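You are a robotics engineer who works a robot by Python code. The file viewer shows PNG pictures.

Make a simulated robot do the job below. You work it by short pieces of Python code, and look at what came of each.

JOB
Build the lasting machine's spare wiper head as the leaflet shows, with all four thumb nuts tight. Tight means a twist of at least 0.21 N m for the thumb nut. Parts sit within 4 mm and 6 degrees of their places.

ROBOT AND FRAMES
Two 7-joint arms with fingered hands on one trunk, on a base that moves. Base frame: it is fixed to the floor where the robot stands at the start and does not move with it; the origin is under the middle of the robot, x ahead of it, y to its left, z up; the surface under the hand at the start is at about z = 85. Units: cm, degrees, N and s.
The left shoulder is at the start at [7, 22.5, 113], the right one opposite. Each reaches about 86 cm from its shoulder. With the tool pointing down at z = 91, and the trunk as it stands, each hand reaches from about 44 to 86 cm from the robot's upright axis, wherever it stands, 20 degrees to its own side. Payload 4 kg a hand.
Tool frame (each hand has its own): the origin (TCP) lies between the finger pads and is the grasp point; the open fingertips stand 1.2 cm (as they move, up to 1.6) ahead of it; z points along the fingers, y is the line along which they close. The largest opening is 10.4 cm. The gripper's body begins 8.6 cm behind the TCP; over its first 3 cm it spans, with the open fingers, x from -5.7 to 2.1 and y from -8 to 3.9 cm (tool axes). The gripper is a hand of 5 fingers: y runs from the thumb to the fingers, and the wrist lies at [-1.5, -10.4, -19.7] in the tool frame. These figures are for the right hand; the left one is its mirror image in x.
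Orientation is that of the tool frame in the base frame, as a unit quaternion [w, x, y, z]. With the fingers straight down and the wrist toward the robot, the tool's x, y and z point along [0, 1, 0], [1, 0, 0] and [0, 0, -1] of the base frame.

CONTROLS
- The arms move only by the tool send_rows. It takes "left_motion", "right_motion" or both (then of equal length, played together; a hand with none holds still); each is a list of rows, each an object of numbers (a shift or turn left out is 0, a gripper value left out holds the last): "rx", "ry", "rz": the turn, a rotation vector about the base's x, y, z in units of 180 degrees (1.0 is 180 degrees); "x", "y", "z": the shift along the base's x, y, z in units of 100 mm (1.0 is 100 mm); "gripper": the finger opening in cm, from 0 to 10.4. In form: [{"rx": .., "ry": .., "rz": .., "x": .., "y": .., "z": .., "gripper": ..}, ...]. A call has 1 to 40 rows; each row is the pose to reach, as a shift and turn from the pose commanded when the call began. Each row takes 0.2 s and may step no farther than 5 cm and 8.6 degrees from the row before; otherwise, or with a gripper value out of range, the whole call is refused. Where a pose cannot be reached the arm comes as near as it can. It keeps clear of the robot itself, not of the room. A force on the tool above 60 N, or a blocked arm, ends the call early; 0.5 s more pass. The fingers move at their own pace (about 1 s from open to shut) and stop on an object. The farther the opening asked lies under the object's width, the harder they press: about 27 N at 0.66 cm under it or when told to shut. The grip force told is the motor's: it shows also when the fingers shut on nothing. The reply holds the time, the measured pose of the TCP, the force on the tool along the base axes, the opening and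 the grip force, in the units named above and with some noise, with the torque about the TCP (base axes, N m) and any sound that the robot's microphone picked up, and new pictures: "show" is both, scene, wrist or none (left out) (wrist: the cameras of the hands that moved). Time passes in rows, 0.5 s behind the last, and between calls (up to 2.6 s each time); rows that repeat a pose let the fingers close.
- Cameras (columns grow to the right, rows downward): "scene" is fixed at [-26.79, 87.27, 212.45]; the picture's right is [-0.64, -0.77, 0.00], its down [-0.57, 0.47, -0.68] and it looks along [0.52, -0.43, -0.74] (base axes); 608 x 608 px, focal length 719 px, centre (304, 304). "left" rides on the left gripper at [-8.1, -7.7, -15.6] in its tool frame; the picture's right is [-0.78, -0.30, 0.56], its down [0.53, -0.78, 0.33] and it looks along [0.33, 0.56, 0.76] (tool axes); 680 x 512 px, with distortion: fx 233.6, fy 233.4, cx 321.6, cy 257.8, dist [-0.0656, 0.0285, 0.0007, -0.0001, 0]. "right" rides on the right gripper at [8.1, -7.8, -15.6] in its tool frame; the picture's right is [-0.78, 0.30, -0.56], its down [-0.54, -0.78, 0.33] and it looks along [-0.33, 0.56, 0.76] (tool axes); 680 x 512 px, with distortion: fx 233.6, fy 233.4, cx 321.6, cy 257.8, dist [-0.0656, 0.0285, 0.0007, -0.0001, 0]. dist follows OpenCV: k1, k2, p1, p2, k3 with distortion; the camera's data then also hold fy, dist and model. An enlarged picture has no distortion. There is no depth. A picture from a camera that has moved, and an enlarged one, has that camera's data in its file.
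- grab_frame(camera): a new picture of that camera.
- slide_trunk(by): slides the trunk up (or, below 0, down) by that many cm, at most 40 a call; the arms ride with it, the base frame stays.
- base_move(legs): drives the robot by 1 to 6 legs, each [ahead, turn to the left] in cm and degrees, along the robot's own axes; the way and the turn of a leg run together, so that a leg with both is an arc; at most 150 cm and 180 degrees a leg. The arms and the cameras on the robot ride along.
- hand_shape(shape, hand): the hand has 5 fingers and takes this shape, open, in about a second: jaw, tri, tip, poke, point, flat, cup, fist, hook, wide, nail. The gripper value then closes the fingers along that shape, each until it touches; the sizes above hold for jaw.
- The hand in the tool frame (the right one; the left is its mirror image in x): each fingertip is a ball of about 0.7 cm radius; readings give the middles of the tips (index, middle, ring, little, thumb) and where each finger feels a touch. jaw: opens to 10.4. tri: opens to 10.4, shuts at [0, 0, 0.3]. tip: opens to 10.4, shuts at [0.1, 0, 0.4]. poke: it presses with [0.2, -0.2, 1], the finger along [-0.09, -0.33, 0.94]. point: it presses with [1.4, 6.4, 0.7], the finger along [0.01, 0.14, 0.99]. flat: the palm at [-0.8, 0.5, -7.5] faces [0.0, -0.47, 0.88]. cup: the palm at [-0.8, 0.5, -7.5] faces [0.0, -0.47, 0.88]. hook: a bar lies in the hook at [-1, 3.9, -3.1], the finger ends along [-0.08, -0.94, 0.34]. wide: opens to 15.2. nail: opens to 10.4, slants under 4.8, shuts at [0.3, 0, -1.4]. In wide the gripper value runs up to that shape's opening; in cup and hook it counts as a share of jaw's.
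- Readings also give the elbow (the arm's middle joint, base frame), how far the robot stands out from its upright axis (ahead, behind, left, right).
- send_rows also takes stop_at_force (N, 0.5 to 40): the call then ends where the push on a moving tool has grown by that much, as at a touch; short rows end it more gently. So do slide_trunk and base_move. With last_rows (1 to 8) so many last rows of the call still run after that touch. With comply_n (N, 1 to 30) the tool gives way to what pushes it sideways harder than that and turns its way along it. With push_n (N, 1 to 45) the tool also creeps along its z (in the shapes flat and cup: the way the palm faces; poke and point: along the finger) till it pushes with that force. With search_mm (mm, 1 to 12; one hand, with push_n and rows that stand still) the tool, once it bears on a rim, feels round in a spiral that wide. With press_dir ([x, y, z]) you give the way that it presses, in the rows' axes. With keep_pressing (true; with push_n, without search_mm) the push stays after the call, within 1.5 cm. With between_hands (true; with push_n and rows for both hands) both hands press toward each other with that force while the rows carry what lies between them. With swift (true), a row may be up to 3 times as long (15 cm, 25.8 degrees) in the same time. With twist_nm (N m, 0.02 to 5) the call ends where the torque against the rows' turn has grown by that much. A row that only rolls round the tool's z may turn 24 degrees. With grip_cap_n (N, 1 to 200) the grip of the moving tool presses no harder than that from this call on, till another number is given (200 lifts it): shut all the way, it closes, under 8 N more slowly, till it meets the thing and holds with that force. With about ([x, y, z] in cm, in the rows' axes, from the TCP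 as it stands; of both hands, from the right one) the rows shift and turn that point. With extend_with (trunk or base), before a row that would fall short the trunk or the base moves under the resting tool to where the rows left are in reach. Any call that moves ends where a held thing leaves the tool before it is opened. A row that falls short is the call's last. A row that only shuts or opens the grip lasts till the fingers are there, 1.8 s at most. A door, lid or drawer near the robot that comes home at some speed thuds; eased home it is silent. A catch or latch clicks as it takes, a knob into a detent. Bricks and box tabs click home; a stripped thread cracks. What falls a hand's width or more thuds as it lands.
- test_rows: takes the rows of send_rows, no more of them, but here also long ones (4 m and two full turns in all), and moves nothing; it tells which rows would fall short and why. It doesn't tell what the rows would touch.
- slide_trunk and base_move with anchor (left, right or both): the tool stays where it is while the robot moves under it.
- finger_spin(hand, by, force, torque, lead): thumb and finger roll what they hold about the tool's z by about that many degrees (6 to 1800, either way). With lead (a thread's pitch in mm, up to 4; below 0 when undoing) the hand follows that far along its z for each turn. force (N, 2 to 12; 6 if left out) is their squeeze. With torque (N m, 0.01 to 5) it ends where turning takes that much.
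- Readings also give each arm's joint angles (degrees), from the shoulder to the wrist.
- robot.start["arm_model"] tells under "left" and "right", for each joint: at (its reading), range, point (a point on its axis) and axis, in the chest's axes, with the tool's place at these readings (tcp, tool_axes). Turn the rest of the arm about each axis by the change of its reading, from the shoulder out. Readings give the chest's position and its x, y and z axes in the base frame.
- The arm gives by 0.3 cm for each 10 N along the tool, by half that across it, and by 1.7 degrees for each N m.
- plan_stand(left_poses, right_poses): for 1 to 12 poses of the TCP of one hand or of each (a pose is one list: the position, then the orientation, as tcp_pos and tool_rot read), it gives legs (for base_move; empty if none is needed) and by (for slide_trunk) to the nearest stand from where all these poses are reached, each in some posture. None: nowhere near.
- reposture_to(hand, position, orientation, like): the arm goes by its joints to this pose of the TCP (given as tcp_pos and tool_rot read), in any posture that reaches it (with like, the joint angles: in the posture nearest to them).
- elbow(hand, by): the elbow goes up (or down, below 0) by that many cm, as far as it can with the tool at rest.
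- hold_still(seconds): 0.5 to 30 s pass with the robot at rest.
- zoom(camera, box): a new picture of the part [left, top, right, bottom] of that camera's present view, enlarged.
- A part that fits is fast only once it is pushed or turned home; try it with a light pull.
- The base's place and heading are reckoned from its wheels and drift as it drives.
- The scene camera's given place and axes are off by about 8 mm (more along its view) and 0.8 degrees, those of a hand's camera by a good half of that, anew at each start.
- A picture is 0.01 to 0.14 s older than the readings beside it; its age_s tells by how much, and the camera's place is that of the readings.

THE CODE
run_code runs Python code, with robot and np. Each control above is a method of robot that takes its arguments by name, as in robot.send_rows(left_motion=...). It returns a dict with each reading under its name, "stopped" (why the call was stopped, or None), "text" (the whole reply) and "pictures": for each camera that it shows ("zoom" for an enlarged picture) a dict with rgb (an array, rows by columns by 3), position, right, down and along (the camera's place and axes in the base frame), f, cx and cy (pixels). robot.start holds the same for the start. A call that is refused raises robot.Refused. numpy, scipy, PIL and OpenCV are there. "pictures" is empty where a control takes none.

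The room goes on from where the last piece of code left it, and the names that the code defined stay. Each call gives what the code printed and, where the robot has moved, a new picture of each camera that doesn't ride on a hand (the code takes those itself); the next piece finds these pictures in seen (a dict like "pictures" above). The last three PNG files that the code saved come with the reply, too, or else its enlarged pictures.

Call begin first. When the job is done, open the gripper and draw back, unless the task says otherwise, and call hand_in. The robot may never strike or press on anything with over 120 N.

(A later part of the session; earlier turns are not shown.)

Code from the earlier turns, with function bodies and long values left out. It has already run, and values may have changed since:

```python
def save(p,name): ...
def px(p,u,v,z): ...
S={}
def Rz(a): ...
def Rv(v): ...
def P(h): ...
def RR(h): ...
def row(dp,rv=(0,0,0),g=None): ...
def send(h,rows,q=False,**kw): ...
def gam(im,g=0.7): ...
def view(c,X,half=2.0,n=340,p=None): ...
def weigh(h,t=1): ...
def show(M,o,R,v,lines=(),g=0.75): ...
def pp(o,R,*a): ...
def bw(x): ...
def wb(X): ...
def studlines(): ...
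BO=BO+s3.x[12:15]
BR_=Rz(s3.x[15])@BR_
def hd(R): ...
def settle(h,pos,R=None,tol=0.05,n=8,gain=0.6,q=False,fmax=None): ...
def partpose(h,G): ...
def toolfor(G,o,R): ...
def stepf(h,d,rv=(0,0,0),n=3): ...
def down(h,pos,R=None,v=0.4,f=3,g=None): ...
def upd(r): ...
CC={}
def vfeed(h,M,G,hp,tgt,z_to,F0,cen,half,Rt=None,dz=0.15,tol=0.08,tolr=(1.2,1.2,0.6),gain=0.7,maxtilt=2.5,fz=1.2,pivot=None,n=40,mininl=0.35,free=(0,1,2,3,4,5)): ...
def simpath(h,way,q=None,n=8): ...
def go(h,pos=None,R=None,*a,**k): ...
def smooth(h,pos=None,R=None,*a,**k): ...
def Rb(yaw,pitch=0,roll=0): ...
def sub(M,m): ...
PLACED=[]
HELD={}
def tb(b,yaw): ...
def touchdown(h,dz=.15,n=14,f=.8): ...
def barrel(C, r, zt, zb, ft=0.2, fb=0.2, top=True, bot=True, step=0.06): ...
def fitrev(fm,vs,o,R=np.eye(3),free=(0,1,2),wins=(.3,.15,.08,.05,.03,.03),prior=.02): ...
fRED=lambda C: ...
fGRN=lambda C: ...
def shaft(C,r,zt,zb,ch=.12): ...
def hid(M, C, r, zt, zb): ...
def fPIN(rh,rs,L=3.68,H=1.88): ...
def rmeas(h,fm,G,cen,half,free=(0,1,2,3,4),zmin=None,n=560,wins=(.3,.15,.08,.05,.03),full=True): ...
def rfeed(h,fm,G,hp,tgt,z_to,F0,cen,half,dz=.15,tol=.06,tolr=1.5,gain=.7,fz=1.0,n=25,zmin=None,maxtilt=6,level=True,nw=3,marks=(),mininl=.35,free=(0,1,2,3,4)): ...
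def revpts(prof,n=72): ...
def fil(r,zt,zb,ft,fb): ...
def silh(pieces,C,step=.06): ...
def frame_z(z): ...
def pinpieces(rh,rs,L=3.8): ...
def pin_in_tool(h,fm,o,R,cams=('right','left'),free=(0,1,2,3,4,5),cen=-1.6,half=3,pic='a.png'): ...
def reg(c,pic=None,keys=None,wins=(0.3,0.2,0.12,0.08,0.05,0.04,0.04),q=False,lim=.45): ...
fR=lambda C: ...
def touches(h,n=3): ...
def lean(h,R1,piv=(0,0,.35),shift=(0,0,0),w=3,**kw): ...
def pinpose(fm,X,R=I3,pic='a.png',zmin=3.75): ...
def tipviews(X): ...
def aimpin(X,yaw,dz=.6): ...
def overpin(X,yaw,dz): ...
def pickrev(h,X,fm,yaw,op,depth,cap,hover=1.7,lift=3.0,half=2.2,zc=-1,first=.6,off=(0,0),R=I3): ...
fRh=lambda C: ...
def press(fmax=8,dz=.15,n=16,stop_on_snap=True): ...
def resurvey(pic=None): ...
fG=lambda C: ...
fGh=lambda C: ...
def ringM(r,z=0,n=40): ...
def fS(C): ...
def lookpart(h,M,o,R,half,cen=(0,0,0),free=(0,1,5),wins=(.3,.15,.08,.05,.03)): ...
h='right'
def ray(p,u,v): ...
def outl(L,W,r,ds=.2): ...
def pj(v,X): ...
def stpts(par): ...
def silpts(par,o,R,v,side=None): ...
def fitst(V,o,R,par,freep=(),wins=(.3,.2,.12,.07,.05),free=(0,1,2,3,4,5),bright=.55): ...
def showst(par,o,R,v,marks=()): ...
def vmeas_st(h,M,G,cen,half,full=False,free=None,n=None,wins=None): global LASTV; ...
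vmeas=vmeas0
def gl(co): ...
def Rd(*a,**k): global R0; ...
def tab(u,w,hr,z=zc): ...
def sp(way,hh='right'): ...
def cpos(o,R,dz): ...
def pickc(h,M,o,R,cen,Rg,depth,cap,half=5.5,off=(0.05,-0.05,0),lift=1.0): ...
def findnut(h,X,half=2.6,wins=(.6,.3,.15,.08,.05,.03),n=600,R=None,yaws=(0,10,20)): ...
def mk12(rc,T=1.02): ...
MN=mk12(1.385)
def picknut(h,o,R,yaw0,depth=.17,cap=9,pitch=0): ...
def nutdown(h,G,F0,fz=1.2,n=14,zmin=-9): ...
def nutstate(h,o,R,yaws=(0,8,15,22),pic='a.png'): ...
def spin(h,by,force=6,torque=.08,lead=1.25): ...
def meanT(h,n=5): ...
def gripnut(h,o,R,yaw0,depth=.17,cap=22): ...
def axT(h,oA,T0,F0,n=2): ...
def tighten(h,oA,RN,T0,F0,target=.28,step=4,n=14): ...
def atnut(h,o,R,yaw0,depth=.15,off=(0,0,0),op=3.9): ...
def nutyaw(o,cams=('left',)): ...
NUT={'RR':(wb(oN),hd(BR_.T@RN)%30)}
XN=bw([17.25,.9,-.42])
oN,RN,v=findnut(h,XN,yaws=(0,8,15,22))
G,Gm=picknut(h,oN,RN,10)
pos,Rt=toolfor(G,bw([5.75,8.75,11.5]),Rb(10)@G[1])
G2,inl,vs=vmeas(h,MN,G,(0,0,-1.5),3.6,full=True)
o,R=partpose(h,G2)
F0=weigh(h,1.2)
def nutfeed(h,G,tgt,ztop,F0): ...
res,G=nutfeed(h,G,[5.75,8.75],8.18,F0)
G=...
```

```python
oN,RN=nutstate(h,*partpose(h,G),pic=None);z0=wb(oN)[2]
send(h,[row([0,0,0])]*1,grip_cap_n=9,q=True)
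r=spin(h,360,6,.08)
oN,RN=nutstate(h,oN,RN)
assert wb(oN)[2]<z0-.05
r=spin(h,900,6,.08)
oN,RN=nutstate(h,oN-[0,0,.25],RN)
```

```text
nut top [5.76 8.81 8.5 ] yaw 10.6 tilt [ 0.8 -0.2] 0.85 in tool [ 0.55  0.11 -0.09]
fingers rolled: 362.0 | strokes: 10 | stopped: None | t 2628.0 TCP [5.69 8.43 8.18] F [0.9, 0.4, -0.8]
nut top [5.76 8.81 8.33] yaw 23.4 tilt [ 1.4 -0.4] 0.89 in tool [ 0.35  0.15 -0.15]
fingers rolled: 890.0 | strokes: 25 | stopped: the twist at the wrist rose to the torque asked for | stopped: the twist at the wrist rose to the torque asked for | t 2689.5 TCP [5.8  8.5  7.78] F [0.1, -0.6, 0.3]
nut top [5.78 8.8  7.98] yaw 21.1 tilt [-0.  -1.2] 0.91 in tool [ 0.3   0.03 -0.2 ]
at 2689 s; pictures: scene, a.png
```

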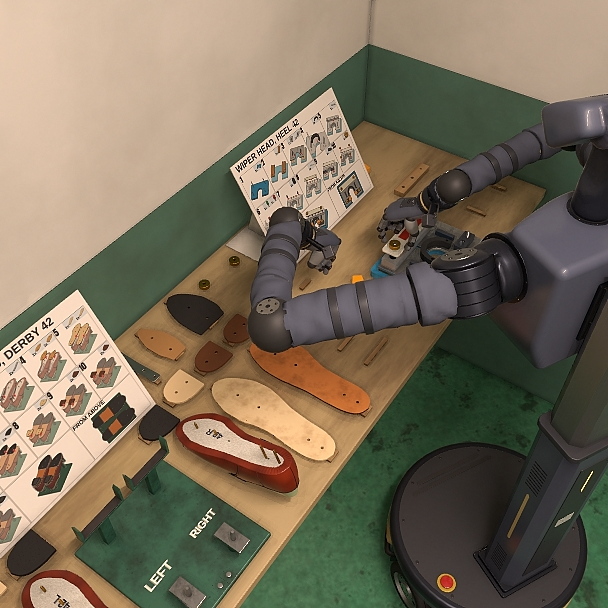

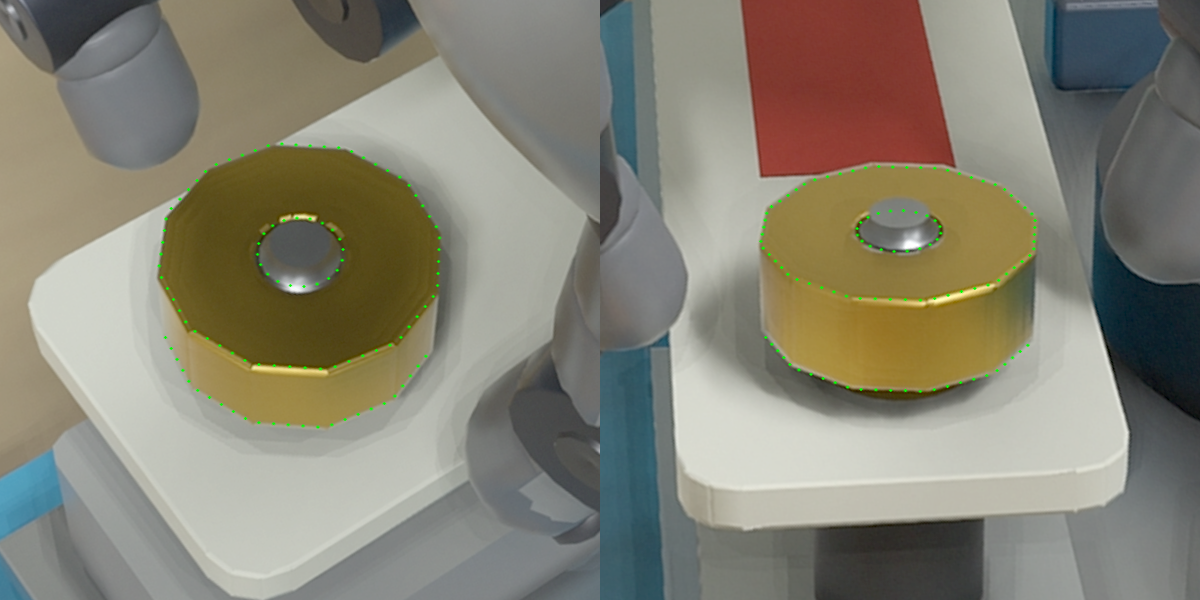

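```python
def tight(h,o,R,yaw0,target=.295,n=8,depth=.2):
    sx=1 if h=='right' else -1
    if S[h+'_shape']!='tri':
        send(h,[row([0,0,0],g=4.0)]*2,q=True)
        send(h,[row([0,0,0.5*i]) for i in range(1,7)],stop_at_force=3,q=True)
        upd(robot.hand_shape(shape='tri',hand=h))
    oA=atnut(h,o,R,yaw0,depth=depth,off=(-.03*sx,.05,0))
    T0,F0=meanT(h,8);print('zero',T0.round(3),F0.round(2))
    send(h,[row([0,0,0],g=0)]*2,grip_cap_n=200,q=True);robot.hold_still(seconds=1.0)
    y0=hd(RR(h));best=0
    for i in range(n+1):
        t,f=axT(h,oA,T0,F0,3)
        if t>target-.02: t=(t+axT(h,oA,T0,F0,3)[0])/2
        tp=np.array(S[h+'_fingertips']);best=max(best,t)
        print('hand %.1f T %.3f F %s thumb %s nut in tool %s'%((hd(RR(h))-y0+180)%360-180,t,f.round(1),tp[4],(RR(h).T@(oA-P(h))).round(2)),S.get('heard',''))
        if t>=target or i==n or np.linalg.norm(f)>9 or abs(tp[4,0])>.55 or t<best-.08: break
        k=6 if t<.16 else (4 if t<.25 else 3)
        r=send(h,[row([0,0,0],[0,0,-1.5*j]) for j in range(1,k+1)],twist_nm=max(.08,target+.04-t),q=True)
        if r['stopped']: print(r['stopped'])
    send(h,[row([0,0,0],g=4.2)]*3,q=True)
    send(h,[row([0,0,0.4*i]) for i in range(1,9)],stop_at_force=3,q=True);robot.hold_still(seconds=.5)
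    return best
HELD.clear()
tq=tight(h,oN,RN,20)
oN,RN=nutstate(h,oN,RN,yaws=(0,6,12,18,24))
```

```text
R t2698 p [55.78 -9.9  94.88] yaw 36.9 z [ 0.001 -0.007 -1.   ] F [0.1, -0.1, 0.2] T [0.03, -0.03, 0.0] gap 3.92 gf 0.0 stop: None
[-0.01  0.01  0.06] 0.82 
zero [-0.001 -0.003  0.008] [0.01 0.03 0.09]
hand -0.2 T -0.039 F [-1.   1.  -0.2] thumb [-0.01 -1.58  0.3 ] nut in tool [ 0.04  0.1  -0.23] 
hand -9.0 T 0.087 F [-0.1  2.2  0.2] thumb [ 0.02 -1.7   0.22] nut in tool [-0.07  0.08 -0.27] 
hand -18.1 T 0.164 F [1.4 0.4 0. ] thumb [ 0.39 -1.72  0.36] nut in tool [ 0.09  0.   -0.31] 
hand -23.9 T 0.132 F [1.3 3.  0.1] thumb [ 0.09 -1.59  0.3 ] nut in tool [-0.01  0.01 -0.21] 
hand -32.6 T 0.224 F [1.3 4.5 0. ] thumb [-0.07 -1.61  0.19] nut in tool [-0.08  0.15 -0.24] 
hand -38.6 T 0.256 F [-0.   2.5 -0.2] thumb [ 0.1  -1.57  0.23] nut in tool [-0.06  0.12 -0.23] 
hand -43.2 T 0.267 F [-0.4  3.6 -0.1] thumb [ 0.09 -1.73  0.25] nut in tool [-0.08 -0.03 -0.24] 
hand -47.6 T 0.257 F [0.4 4.9 0.1] thumb [ 0.09 -1.73  0.25] nut in tool [-0.08 -0.02 -0.24] 
hand -52.4 T 0.245 F [ 1.1  4.8 -0. ] thumb [ 0.21 -1.69  0.32] nut in tool [-0.08 -0.05 -0.24] 
nut top [5.8  8.75 7.96] yaw 11.2 tilt [ 1.9 -0. ] 0.91 in tool [0.12 0.03 3.07]
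at 2734 s; pictures: scene, a.png
```

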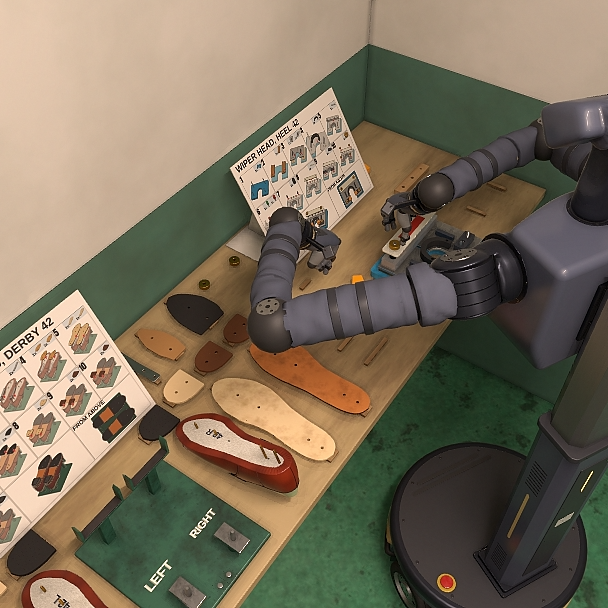

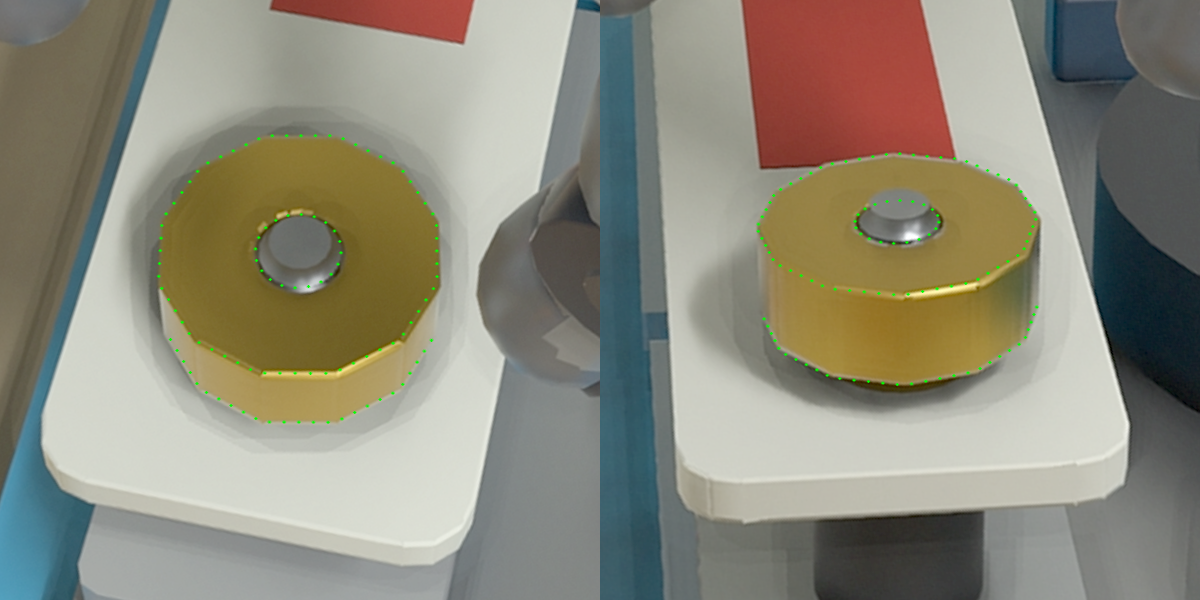

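```python
tq=max(tq,tight(h,oN,RN,15,target=.29,n=6))
oN,RN=nutstate(h,oN,RN,yaws=(0,6,12,18,24));print(tq)
```

```text
R t2740 p [55.8  -9.71 94.98] yaw 27.1 z [-0.003 -0.001 -1.   ] F [-0.4, -0.1, 0.6] T [-0.02, 0.01, 0.01] gap 3.98 gf 0.0 stop: None
[ 0.08 -0.11 -0.06] 0.95 [ 0.02  0.02 -0.04] 0.91 
zero [ 0.002  0.009 -0.003] [0.05 0.05 0.11]
hand 0.3 T 0.121 F [-0.1  1.   0.5] thumb [-0.13 -1.88  0.17] nut in tool [-0.11  0.14 -0.19] 
hand -8.4 T 0.220 F [-1.   3.7 -0.2] thumb [-0.23 -1.75  0.18] nut in tool [-0.15 -0.03 -0.18] 
hand -14.4 T 0.229 F [1.5 1.9 0.7] thumb [ 0.76 -1.44  0.19] nut in tool [-0.26 -0.09 -0.24] 
nut top [5.76 8.78 7.95] yaw 9.2 tilt [ 0.8 -1.4] 0.83 in tool [0.06 0.09 3.08]
0.2673080919206358
at 2759 s; pictures: scene, a.png
```

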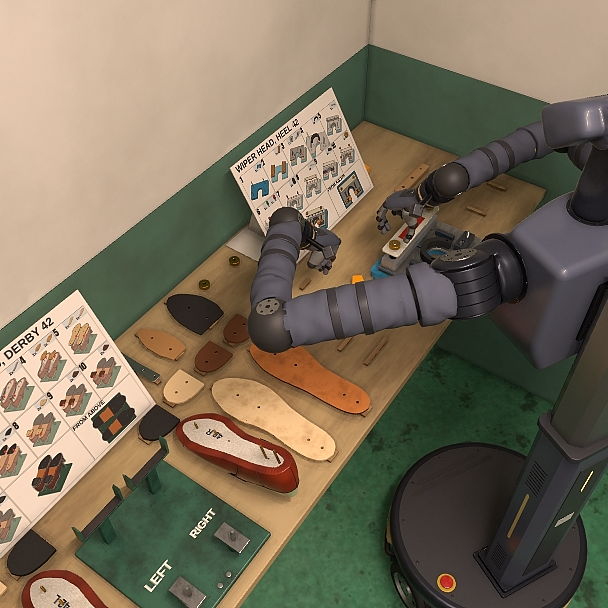

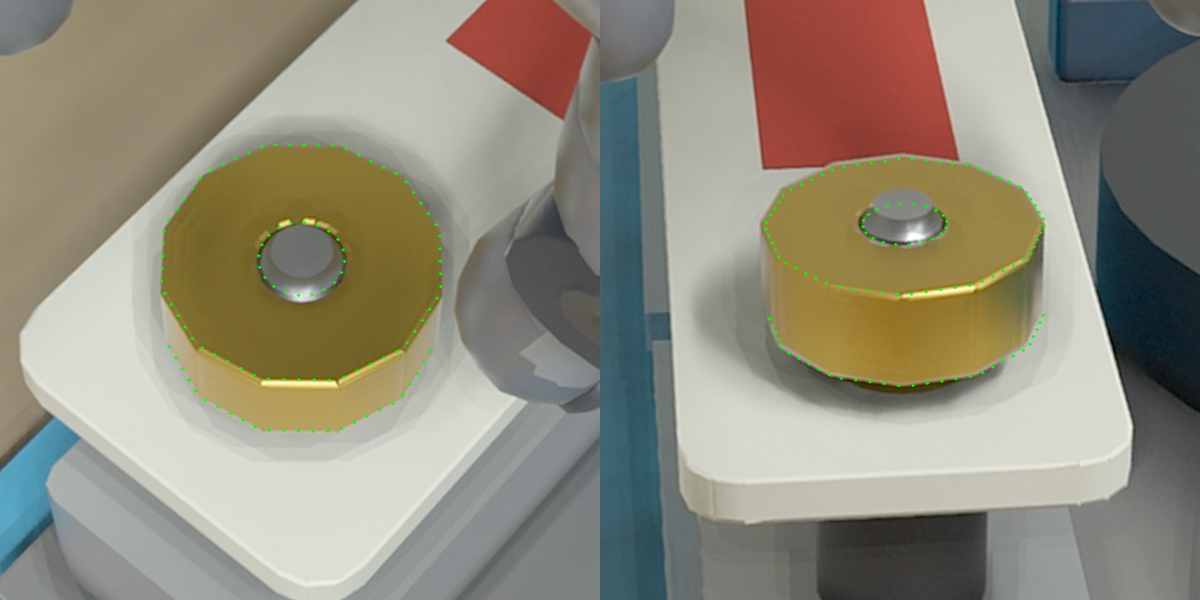

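```python
NUT['RL']=(wb(oN),hd(BR_.T@RN)%30,tq);PLACED.append(['NRL',MN,wb(oN),BR_.T@RN,(0,-1.02),False])
go('right',P('right')+[0,0,3],RR('right'),fine=False)
go('right',bw([6,-14,14]),Rb(5),fine=False)
h='left'
go(h,bw([20,31,10]),Rb(-50),fine=False)
upd(robot.hand_shape(shape='tip',hand=h))
go(h,bw([29,34,8]),Rb(-15),g=3.8,fine=False)
robot.hold_still(seconds=.5)
print(wb(S['left_elbow']),np.round(S['left_joint angles']))
v=view(h,bw([38,31,0]),15,1000);save(gam(v['rgb']),'a.png')
```

```text
R t2759 p [ 55.78  -9.7  101.14] yaw 11.9 z [ 0.001  0.004 -1.   ] F [-0.1, 0.6, -0.2] T [-0.03, 0.0, 0.02] gap 4.18 gf 0.1 stop: None
R t2762 p [ 62.43 -31.72 101.13] yaw 20.8 z [-0.002  0.001 -1.   ] F [0.2, -0.5, -0.6] T [-0.01, 0.01, 0.01] gap 4.18 gf 0.1 stop: None
L t2764 p [63.63 15.51 97.22] yaw -33.9 z [ 0.002 -0.004 -1.   ] F [-0.1, 0.7, 0.0] T [-0.01, 0.02, -0.03] gap 0.0 gf 0.0 stop: None
L t2767 p [71.38 20.76 95.04] yaw 0.6 z [-0.003  0.003 -1.   ] F [-0.2, 0.2, 0.2] T [-0.01, 0.01, -0.02] gap 4.28 gf 3.7 stop: None
[ 0.89671148 62.73025266 31.58855318] [ 54.  72. -64. 103.  50. -58.  52.]
at 2767 s; pictures: scene, a.png
```

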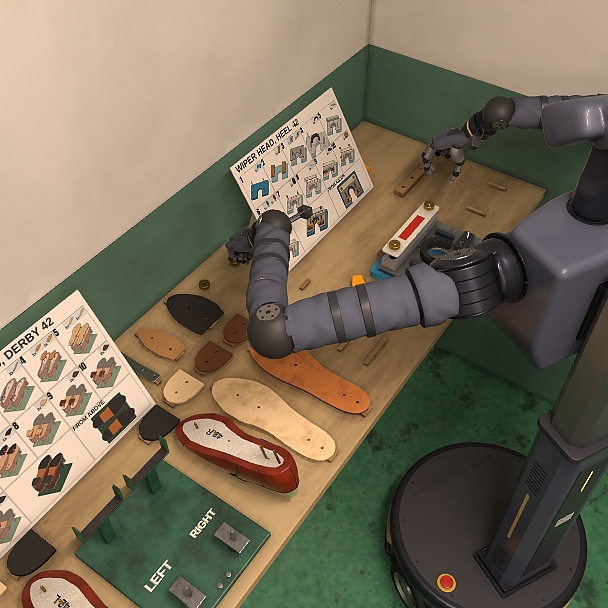

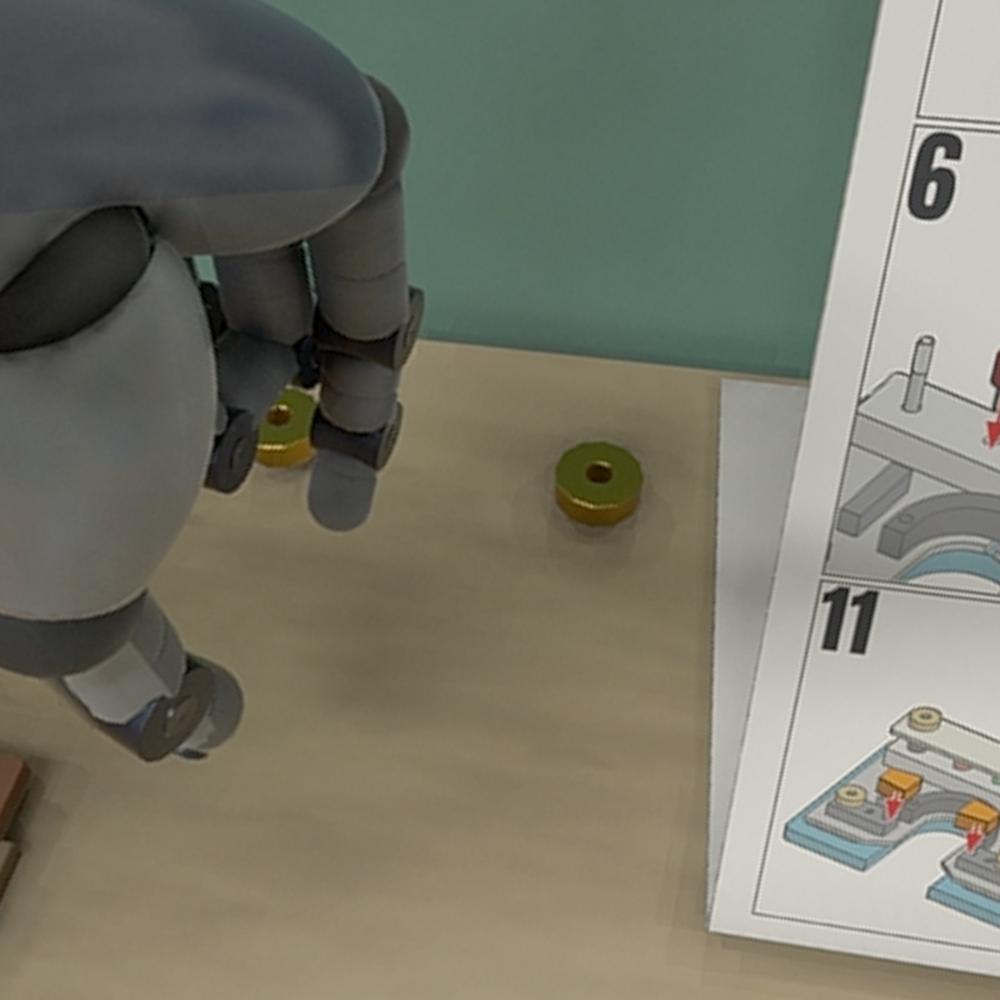

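```python
zb=BO[2]-1.97
print('wall',wb(px(v,430,341,zb)).round(1),wb(px(v,720,372,zb)).round(1),'floor sheet',wb(px(v,721,381,zb)).round(1),wb(px(v,708,932,zb)).round(1))
XA=px(v,599,472,BO[2]-.42);XB=px(v,279,413,BO[2]-.42);print(wb(XA),wb(XB))
oA_,RA_,vA=findnut(h,XA,yaws=(0,8,15,22))
def Rl(yaw,lean_):
    R_=Rb(yaw);ax=R_[:,1];s=1 if (Rv(ax*5)@R_)[:,2]@BR_[:,0]>0 else -1
    return Rv(ax*s*lean_)@R_
for X_ in (XA,XB):
  for yaw in (-70,-90):
    for ln in (20,30):
        s=simpath(h,[(X_-BR_@[8,0,-6],Rl(yaw,ln)),(X_,Rl(yaw,ln))]);print(wb(X_).round(0),yaw,ln,[(round(float(x[1]),2),x[2]) for x in s],s[1][4])
save(show(MN,oA_,RA_,vA),'a.png')
```

```text
wall [46.8 34.9 -2. ] [46.6 24.2 -2. ] floor sheet [46.1 24.2 -2. ] [26.9 24.3 -2. ]
[39.88915946 28.14678675 -0.42      ] [40.96670118 38.73392545 -0.42      ]
nut [39.77 28.14 -0.42] 12.6 0.95 in tool [-2.82 11.95  8.26]
[40. 28. -0.] -70 20 [(0.0, 42), (0.0, 57)] [ 59.  50. -71.  60.  86. -35. -46.]
[40. 28. -0.] -70 30 [(0.0, 42), (0.0, 50)] [ 60.  53. -79.  69.  66. -26. -27.]
[40. 28. -0.] -90 20 [(0.0, 43), (0.0, 45)] [ 59.  46. -64.  47. 107. -48. -87.]
[40. 28. -0.] -90 30 [(0.0, 42), (0.0, 57)] [ 56.  52. -69.  59. 105. -34. -85.]
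[41. 39. -0.] -70 20 [(0.0, 43), (0.0, 53)] [ 54.  58. -65.  55. 103. -38. -68.]
[41. 39. -0.] -70 30 [(0.0, 42), (0.0, 53)] [ 55.  62. -73.  65.  92. -24. -57.]
[41. 39. -0.] -90 20 [(0.0, 43), (0.0, 35)] [  57.   51.  -61.   37.  116.  -56. -103.]
[41. 39. -0.] -90 30 [(0.0, 42), (0.0, 44)] [  52.   58.  -63.   52.  120.  -41. -105.]
at 2767 s; pictures: a.png
```

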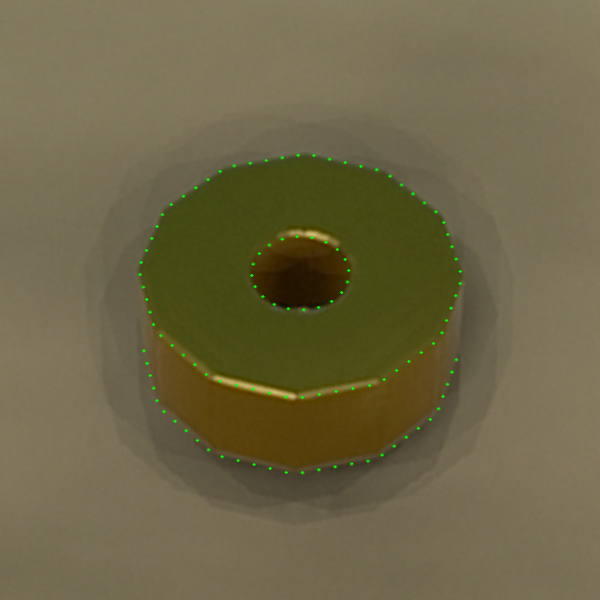

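```python
HP=np.array([(0,3.3,0),(-.9,4.7,-3),(.9,4.7,-3),(-1.5,5.2,-5.5),(-2.4,4,-9),(-2.4,3.9,-11.6),(-2.4,1.5,-13),(-2.4,-.2,-15),(-2.4,-4,-18),(-2.4,-8,-11),(-2.4,-4,-13),(-3,-9,-21),(2.6,4,-2.4),(4.2,4,-2.9),(5.4,3.6,-3.9),(5.7,3.9,-9),(5.7,3.9,-11.6),(-5,-7,-16)]+[np.array([-8.1,-7.8,-15.6])+3*np.array(d_)/np.linalg.norm(d_) for d_ in [(1,0,0),(-1,0,0),(0,1,0),(0,0,-1),(0,0,1),(-1,1,0),(0,1,1),(0,1,-1),(-1,1,1)]],float)
def clr(pos,R_):
    Q=np.array([wb(pos+R_@p_) for p_ in HP]);dn=((26.2+.54*(Q[:,2]+2))-Q[:,0])*.88;dw=np.maximum(Q[:,1]-24.4,0)
    return 'wall %.1f leaflet %.1f low %.1f'%(46.2-Q[:,0].max(),np.hypot(dn,dw).min(),Q[3:,2].min()+2)
def Rn(yaw,pitch,ln):
    R_=Rb(yaw,pitch);return Rv(R_[:,1]*ln)@R_
print(BR_.T@Rb(0,10)[:,2],BR_.T@Rn(0,0,10)[:,2])
for nm,X_,yaws in(('A',oA_,(12.6,-17.4,-47.4)),('B',XB,(15,0,-15,-60,-75,-90))):
  for yaw in yaws:
    for pt,ln in((0,0),(7,0),(7,-12),(7,12),(5,25),(5,-25)): print(nm,yaw,pt,ln,clr(X_-[0,0,.17],Rn(yaw,pt,ln)),end=' | ')
    print()
```

```text
[ 0.17364818 -0.         -0.98480775] [ 0.          0.17364818 -0.98480775]
A 12.6 0 0 wall 1.0 leaflet 0.1 low 3.8 | A 12.6 7 0 wall 1.7 leaflet 0.0 low 4.3 | A 12.6 7 -12 wall 2.0 leaflet 0.8 low 3.7 | A 12.6 7 12 wall 1.4 leaflet 0.0 low 4.8 | A 12.6 5 25 wall 0.9 leaflet 0.5 low 5.0 | A 12.6 5 -25 wall 2.1 leaflet 1.7 low 2.6 | 
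A -17.4 0 0 wall 1.0 leaflet 2.0 low 3.8 | A -17.4 7 0 wall 1.7 leaflet 2.8 low 4.3 | A -17.4 7 -12 wall 1.4 leaflet 3.2 low 3.7 | A -17.4 7 12 wall 2.0 leaflet 0.6 low 4.8 | A -17.4 5 25 wall 2.2 leaflet 0.2 low 5.0 | A -17.4 5 -25 wall 0.4 leaflet 4.7 low 2.6 | 
A -47.4 0 0 wall -0.4 leaflet 3.3 low 3.8 | A -47.4 7 0 wall 0.4 leaflet 3.9 low 4.3 | A -47.4 7 -12 wall -1.2 leaflet 6.5 low 3.7 | A -47.4 7 12 wall 1.1 leaflet 1.5 low 4.8 | A -47.4 5 25 wall 2.0 leaflet 1.0 low 5.0 | A -47.4 5 -25 wall -3.1 leaflet 7.7 low 2.6 | 
B 15 0 0 wall -0.2 leaflet 1.8 low 3.8 | B 15 7 0 wall 0.5 leaflet 1.1 low 4.3 | B 15 7 -12 wall 0.8 leaflet 4.9 low 3.7 | B 15 7 12 wall 0.2 leaflet 0.7 low 4.8 | B 15 5 25 wall -0.4 leaflet 2.1 low 5.0 | B 15 5 -25 wall 1.0 leaflet 9.2 low 2.6 | 
B 0 0 0 wall 0.0 leaflet 3.8 low 3.8 | B 0 7 0 wall 0.7 leaflet 4.3 low 4.3 | B 0 7 -12 wall 0.8 leaflet 7.8 low 3.7 | B 0 7 12 wall 0.7 leaflet 1.1 low 4.8 | B 0 5 25 wall 0.4 leaflet 0.6 low 5.0 | B 0 5 -25 wall 0.5 leaflet 11.4 low 2.6 | 
B -15 0 0 wall -0.0 leaflet 6.3 low 3.8 | B -15 7 0 wall 0.7 leaflet 7.3 low 4.3 | B -15 7 -12 wall 0.4 leaflet 10.3 low 3.7 | B -15 7 12 wall 0.9 leaflet 4.4 low 4.8 | B -15 5 25 wall 1.1 leaflet 1.4 low 5.0 | B -15 5 -25 wall -0.4 leaflet 13.5 low 2.6 | 
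B -60 0 0 wall -1.7 leaflet 11.8 low 3.8 | B -60 7 0 wall -1.1 leaflet 12.5 low 4.3 | B -60 7 -12 wall -3.0 leaflet 14.4 low 3.7 | B -60 7 12 wall -0.1 leaflet 10.7 low 4.8 | B -60 5 25 wall 0.9 leaflet 8.9 low 5.0 | B -60 5 -25 wall -5.1 leaflet 16.2 low 2.6 | 
B -75 0 0 wall -1.3 leaflet 11.4 low 3.8 | B -75 7 0 wall -1.0 leaflet 12.5 low 4.3 | B -75 7 -12 wall -3.2 leaflet 14.0 low 3.7 | B -75 7 12 wall 0.1 leaflet 11.2 low 4.8 | B -75 5 25 wall 1.3 leaflet 9.8 low 5.0 | B -75 5 -25 wall -5.3 leaflet 15.2 low 2.6 | 
B -90 0 0 wall -0.5 leaflet 11.4 low 3.8 | B -90 7 0 wall -0.5 leaflet 12.7 low 4.3 | B -90 7 -12 wall -2.8 leaflet 13.4 low 3.7 | B -90 7 12 wall 0.8 leaflet 12.1 low 4.8 | B -90 5 25 wall 2.0 leaflet 11.4 low 5.0 | B -90 5 -25 wall -4.8 leaflet 14.1 low 2.6 |
at 2767 s; pictures: none, as the robot has not moved
```

```python
Rg=Rn(-17.4,8,-3);offL=np.array([-.12,-.05,.35])
tgt=lambda o_: o_-[0,0,.5]-Rg@offL
go(h,tgt(oA_)+BR_@[-6,3,4.5],Rg,g=3.8,fine=False)
down(h,tgt(oA_)+BR_@[-1.5,.6,3.2],Rg,v=.6,f=2.5)
robot.hold_still(seconds=.5);print(clr(P(h),RR(h)))
oA_,RA_,vA=findnut(h,oA_,wins=(.4,.2,.1,.05,.03),R=RA_,yaws=(0,))
z=robot.zoom(camera='scene',box=[195,185,315,305])['pictures']['zoom']
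save(np.hstack([gam(view(h,oA_+[0,0,3],14,608)['rgb']),z['rgb']]),'a.png')
```

```text
L t2769 p [76.62 19.52 91.19] yaw -1.9 z [ 0.139 -0.058 -0.989] F [0.7, -1.0, 0.2] T [-0.01, -0.01, 0.03] gap 3.56 gf 0.0 stop: None
L t2772 p [81.69 18.44 89.79] yaw -1.4 z [ 0.139 -0.057 -0.989] F [0.7, 0.0, -0.2] T [0.0, 0.01, 0.02] gap 3.56 gf 0.0 stop: None
wall 3.2 leaflet 3.3 low 7.4
nut [39.81 28.19 -0.42] 13.4 0.96 in tool [-0.07  1.24  3.26]
at 2773 s; pictures: scene, a.png
```

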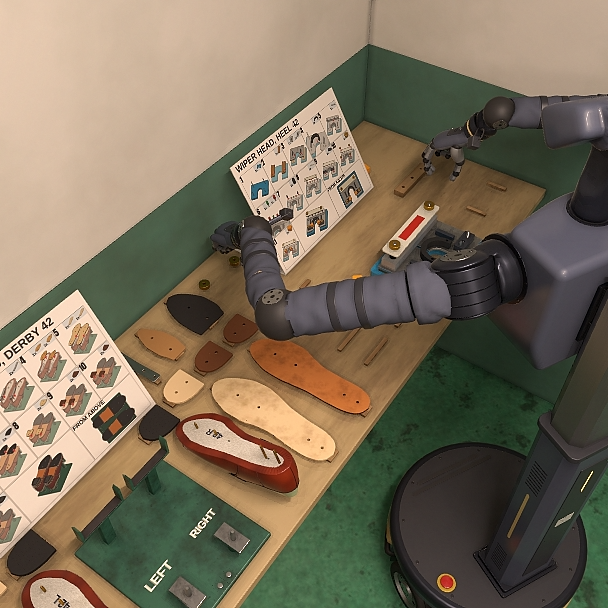

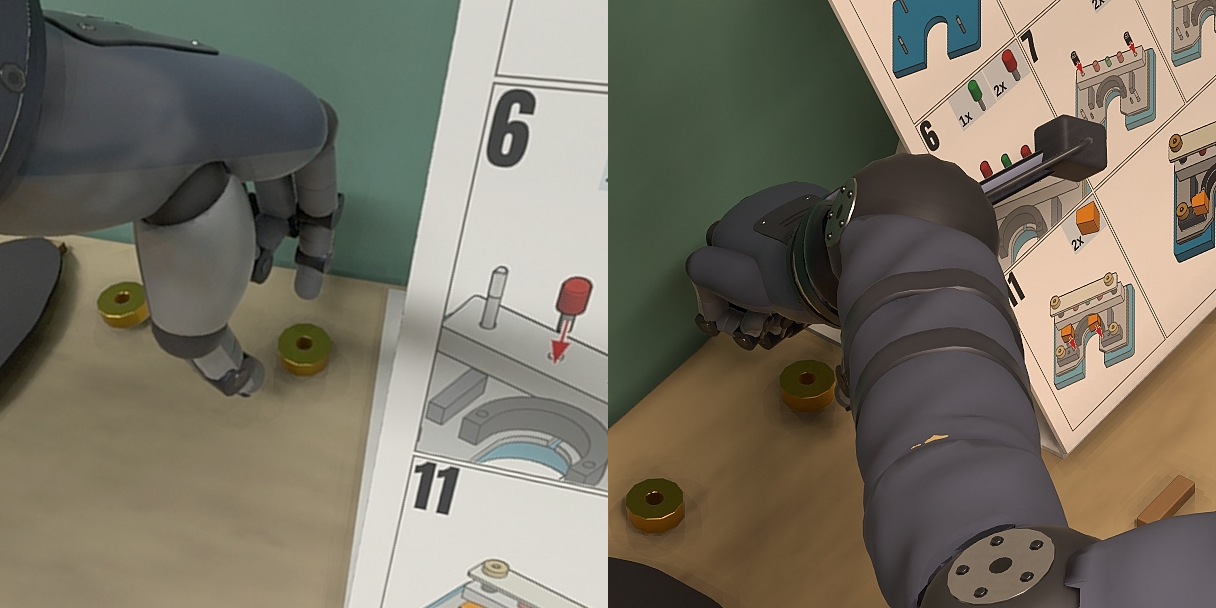

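```python
down(h,tgt(oA_)+[0,0,1.9],Rg,v=.4,f=2.5)
robot.hold_still(seconds=.5)
oA_,RA_,vA=findnut(h,oA_,wins=(.3,.15,.08,.05,.03),R=RA_,yaws=(0,))
settle(h,tgt(oA_)+[0,0,1.7],Rg,tol=.08,n=4,gain=.8,q=True)
GL,Gm=pickc(h,MN,oA_,RA_,(0,0,0),Rg,.5,7,half=2.6,off=offL);print(GL[0],Gm[0])
```

```text
L t2774 p [83.55 18.13 88.48] yaw -1.4 z [ 0.137 -0.058 -0.989] F [0.5, 0.7, -0.4] T [0.02, 0.02, 0.0] gap 3.56 gf 0.0 stop: None
nut [39.63 28.17 -0.42] 13.2 0.94 in tool [ 0.04 -0.58  1.67]
L t2778 p [83.19 18.26 86.61] yaw -1.8 z [ 0.132 -0.056 -0.99 ] F [0.6, 0.0, 0.3] T [0.0, 0.03, -0.01] gap 3.56 gf 0.1 stop: None
o [39.7  27.99 -0.42] yaw 12.98 tilt [0. 0.] 0.97 in tool [-0.33  0.15 -0.1 ]
o [39.75 28.08 -0.42] yaw 12.94 tilt [0. 0.] 0.98 in tool [ 0.01 -0.08 -0.09]
o [39.82 28.24 -0.42] yaw 13.25 tilt [0. 0.] 0.96 in tool [ 0.05  0.07 -0.12]
o [39.73 28.15 -0.42] yaw 13.07 tilt [0. 0.] 0.98 in tool [-0.27  0.03 -0.1 ]
o [39.71 28.04 -0.42] yaw 12.98 tilt [0. 0.] 1.0 in tool [-0.32  0.01 -0.12]
mean F [0.19, 0.86, 2.26] T [0.0, 0.03, -0.01] gap 3.76 touch [None, None, None, None, [-0.45, -3.02, 1.18]]
gap 1.92 gf 7.1 [0] touch [-0.03  1.12  0.45] normal [-0.1  -0.99  0.11] [4] touch [-0.16 -1.64  0.5 ] normal [-0.12  0.83  0.54]
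mean F [0.05, 0.23, -0.28] T [0.04, 0.02, 0.01] gap 1.97 touch [[-0.05, 1.16, 0.42], None, None, None, [-0.26, -1.5, 0.41]]
weight [-0.14 -0.63 -2.54]
o [39.61 28.17  0.55] yaw 17.20 tilt [-0.3   0.98] 0.84 in tool [-0.08 -0.17 -0.25]
[-0.06108029  0.00477879 -0.16941472] [-0.08446946 -0.16839608 -0.25056611]
at 2789 s; pictures: scene, a.png
```

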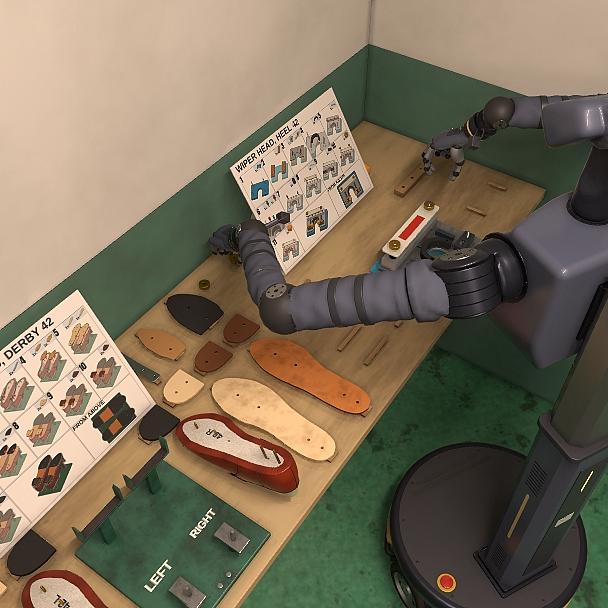

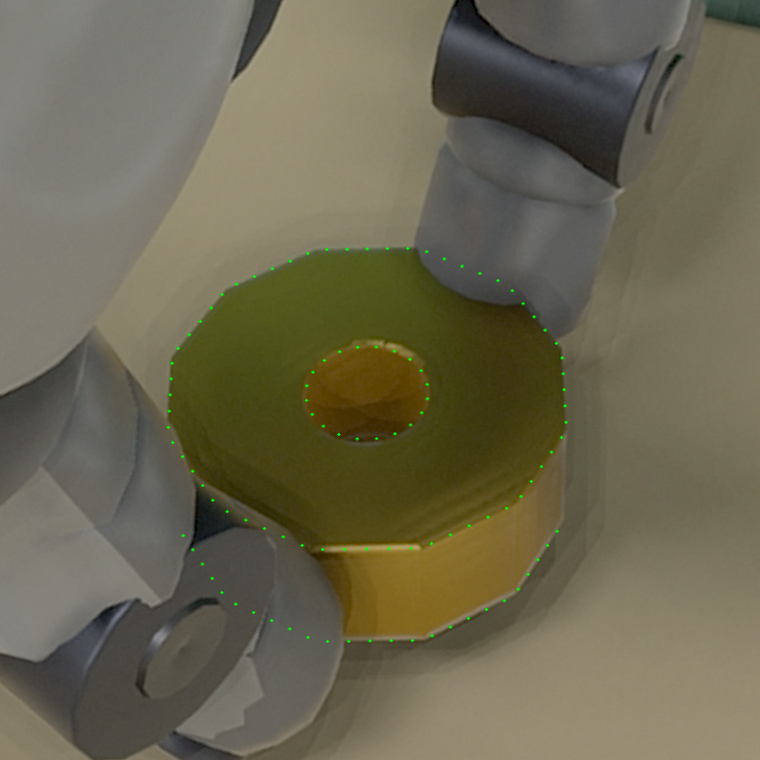

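```python
def stage(h,GL,uv,Rg,via):
    for p_ in via: smooth(h,bw(p_),Rg,v=1.5)
    smooth(h,bw([*uv,.5]),Rg,v=1.2)
    F0=weigh(h,.8)
    for i in range(12):
        f_=stepf(h,[0,0,-.15])-F0
        if f_[2]>.7: break
    print(wb(P(h)).round(2),f_.round(1))
    send(h,[row([0,0,0.02],g=3.9)]*3,q=True)
    X_=bw(np.r_[wb(partpose(h,GL)[0])[:2],-.42])
    send(h,[row([0,0,0.4*i]) for i in range(1,12)],stop_at_force=3,q=True);robot.hold_still(seconds=.5)
    o,R,v=findnut(h,X_,yaws=(0,8,15,22));save(show(MN,o,R,v,g=.6),'a.png');return o,R
smooth(h,P(h)+BR_@[-2,1,1],RR(h),v=.8)
oN3,RN3=stage(h,Gm,(19,3),Rg,[(29,32,2),(19,30,2.5),(19,3,2.5)])
```

```text
L t2790 p [81.3  18.62 88.43] yaw -1.8 z [ 0.133 -0.054 -0.99 ] F [0.0, 0.4, -1.1] T [0.0, 0.0, 0.01] gap 2.0 gf 7.0 stop: None
L t2792 p [71.8  18.94 89.21] yaw -1.7 z [ 0.134 -0.056 -0.989] F [0.2, 0.1, -1.3] T [0.01, -0.02, 0.02] gap 2.0 gf 6.8 stop: None
L t2795 p [62.76 14.16 89.64] yaw -1.7 z [ 0.134 -0.056 -0.989] F [0.2, -0.1, -1.0] T [0.02, -0.03, -0.01] gap 2.0 gf 7.0 stop: None
L t2800 p [ 70.21 -11.77  89.55] yaw -1.7 z [ 0.144 -0.055 -0.988] F [-0.1, 0.0, -0.4] T [0.02, 0.04, -0.04] gap 2.0 gf 6.9 stop: None
L t2802 p [ 70.16 -11.69  87.71] yaw -1.7 z [ 0.136 -0.06  -0.989] F [-1.1, 1.4, -0.5] T [0.04, -0.03, -0.02] gap 2.01 gf 7.0 stop: None
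mean F [-0.16, -0.07, -0.59] T [-0.04, -0.01, 0.0] gap 1.96 touch [[0.07, 1.09, 0.37], None, None, None, [-0.06, -1.5, 0.43]]
[19.07  2.95 -0.61] [0.4 0.4 1.6]
nut [18.9   2.98 -0.42] 15.6 0.95 in tool [ 0.18 -0.75  4.1 ]
at 2814 s; pictures: scene, a.png
```

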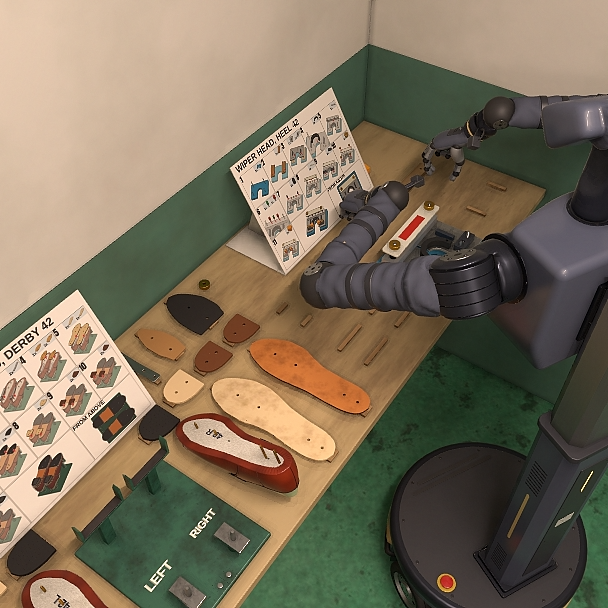

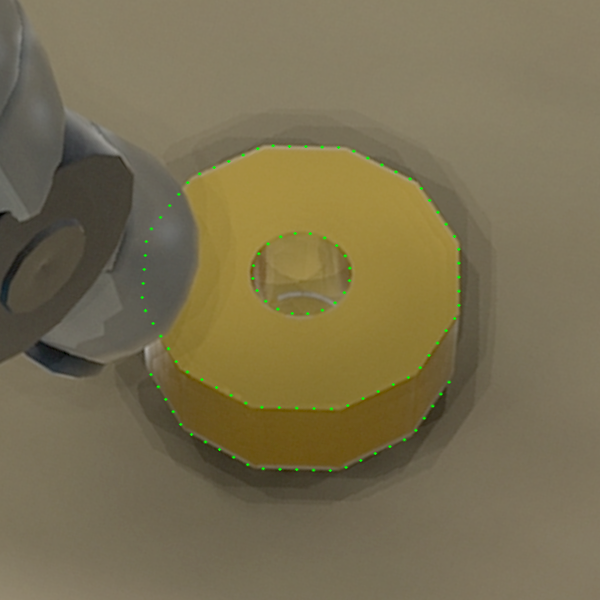

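```python
go(h,bw([19,30,6]),Rg,fine=False)
Rg=Rn(-85,0,28);print(BR_.T@Rg[:,2])
go(h,bw([28,38,7]),Rn(-60,0,10),fine=False)
go(h,bw([35,38.5,5]),Rg,g=3.8,fine=False);robot.hold_still(seconds=.5)
oB_,RB_,vB=findnut(h,XB,yaws=(0,8,15,22))
z=robot.zoom(camera='scene',box=[150,230,270,350])['pictures']['zoom']
save(np.hstack([gam(view(h,oB_+[0,0,2],12,608)['rgb']),z['rgb']]),'a.png')
t_=hd(BR_.T@RB_)
for yaw in t_+30*np.arange(-5,-1):
    print(round(yaw),[clr(oB_-[0,0,.17],Rn(yaw,0,ln)) for ln in (22,30)])
```

```text
L t2816 p [62.85 14.12 93.12] yaw -1.8 z [ 0.133 -0.054 -0.99 ] F [-0.7, -0.3, 0.3] T [-0.01, -0.01, -0.02] gap 3.92 gf 0.0 stop: None
[ 0.46768508  0.04091714 -0.88294759]
L t2818 p [69.31 24.34 94.09] yaw -44.1 z [ 0.128  0.121 -0.984] F [0.0, 0.3, -0.8] T [0.02, 0.04, -0.01] gap 3.92 gf 0.1 stop: None
L t2820 p [76.02 26.97 92.18] yaw -69.1 z [ 0.437  0.169 -0.884] F [-0.5, 0.1, 1.0] T [-0.01, -0.02, -0.01] gap 4.0 gf 0.1 stop: None
nut [40.75 38.84 -0.42] 8.5 0.84 in tool [2.4  0.35 7.43]
-142 ['wall 3.1 leaflet 11.9 low 4.6', 'wall 3.9 leaflet 12.6 low 4.8']
-112 ['wall 3.5 leaflet 11.8 low 4.6', 'wall 4.2 leaflet 11.8 low 4.8']
-82 ['wall 1.4 leaflet 9.9 low 4.6', 'wall 2.2 leaflet 9.6 low 4.8']
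-52 ['wall 0.4 leaflet 8.9 low 4.6', 'wall 1.1 leaflet 8.0 low 4.8']
at 2820 s; pictures: scene, a.png
```

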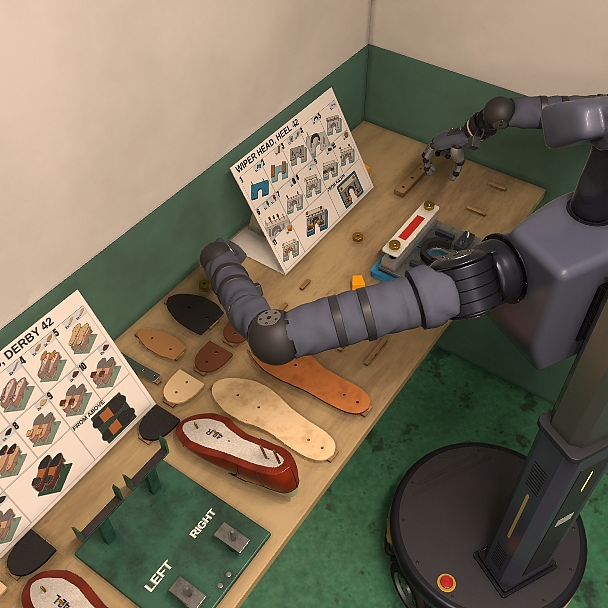

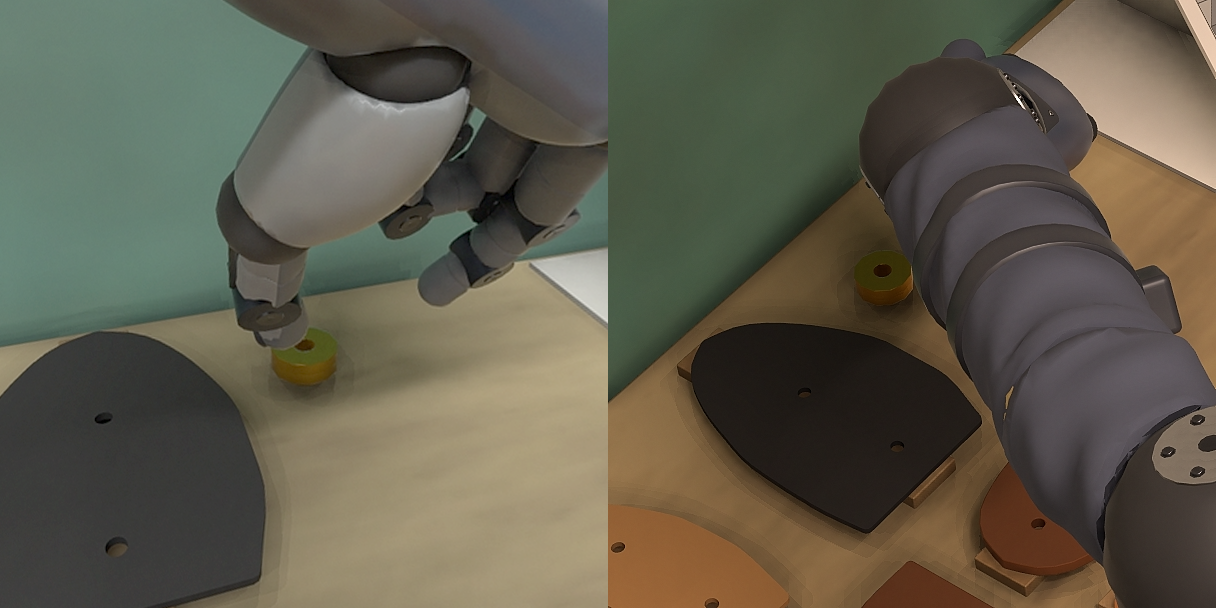

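```python
v=view(h,oB_+[0,0,2],12,608)
for zz in (-.6,-1.0):
    print(zz,[wb(px(v,a_,b_,BO[2]+zz))[:2].round(1).tolist() for a_,b_ in((160,340),(205,367),(240,412),(262,490),(260,577))])
print([ (a_,b_,wb(px(z,a_-608,b_,BO[2]-.8))[:2].round(1).tolist()) for a_,b_ in((760,324),(830,329),(895,345),(945,378),(980,420))], wb(px(z,882-608,271,BO[2]-.42)).round(1))
for yaw in (-111.5,):
  for ln in (18,25):
    R_=Rn(yaw,0,ln);print(simpath(h,[(oB_+BR_@[-2,0,3],R_),(oB_,R_)]))
```

```text
-0.6 [[43.3, 44.4], [40.8, 42.9], [37.8, 42.3], [33.9, 42.5], [30.9, 43.4]]
-1.0 [[43.9, 44.3], [41.3, 42.9], [38.2, 42.2], [34.3, 42.4], [31.2, 43.3]]
[(760, 324, [45.3, 43.5]), (830, 329, [42.3, 41.8]), (895, 345, [39.1, 40.9]), (945, 378, [35.8, 41.2]), (980, 420, [32.8, 42.3])] [42.5 37.7 -0.4]
[(np.float64(93.1), np.float64(0.0), 21, 115, array([  65.,   46.,  -61.,   23.,  115.,  -79., -123.])), (np.float64(88.8), np.float64(2.4), 2, 114, array([  63.,   43.,  -49.,   19.,  104.,  -80., -126.]))]
[(np.float64(93.1), np.float64(0.0), 36, 115, array([  58.,   54.,  -58.,   38.,  119.,  -70., -123.])), (np.float64(89.5), np.float64(0.44), 2, 114, array([  67.,   38.,  -58.,    4.,  116.,  -78., -139.]))]
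at 2820 s; pictures: 11511_zoom.png
```

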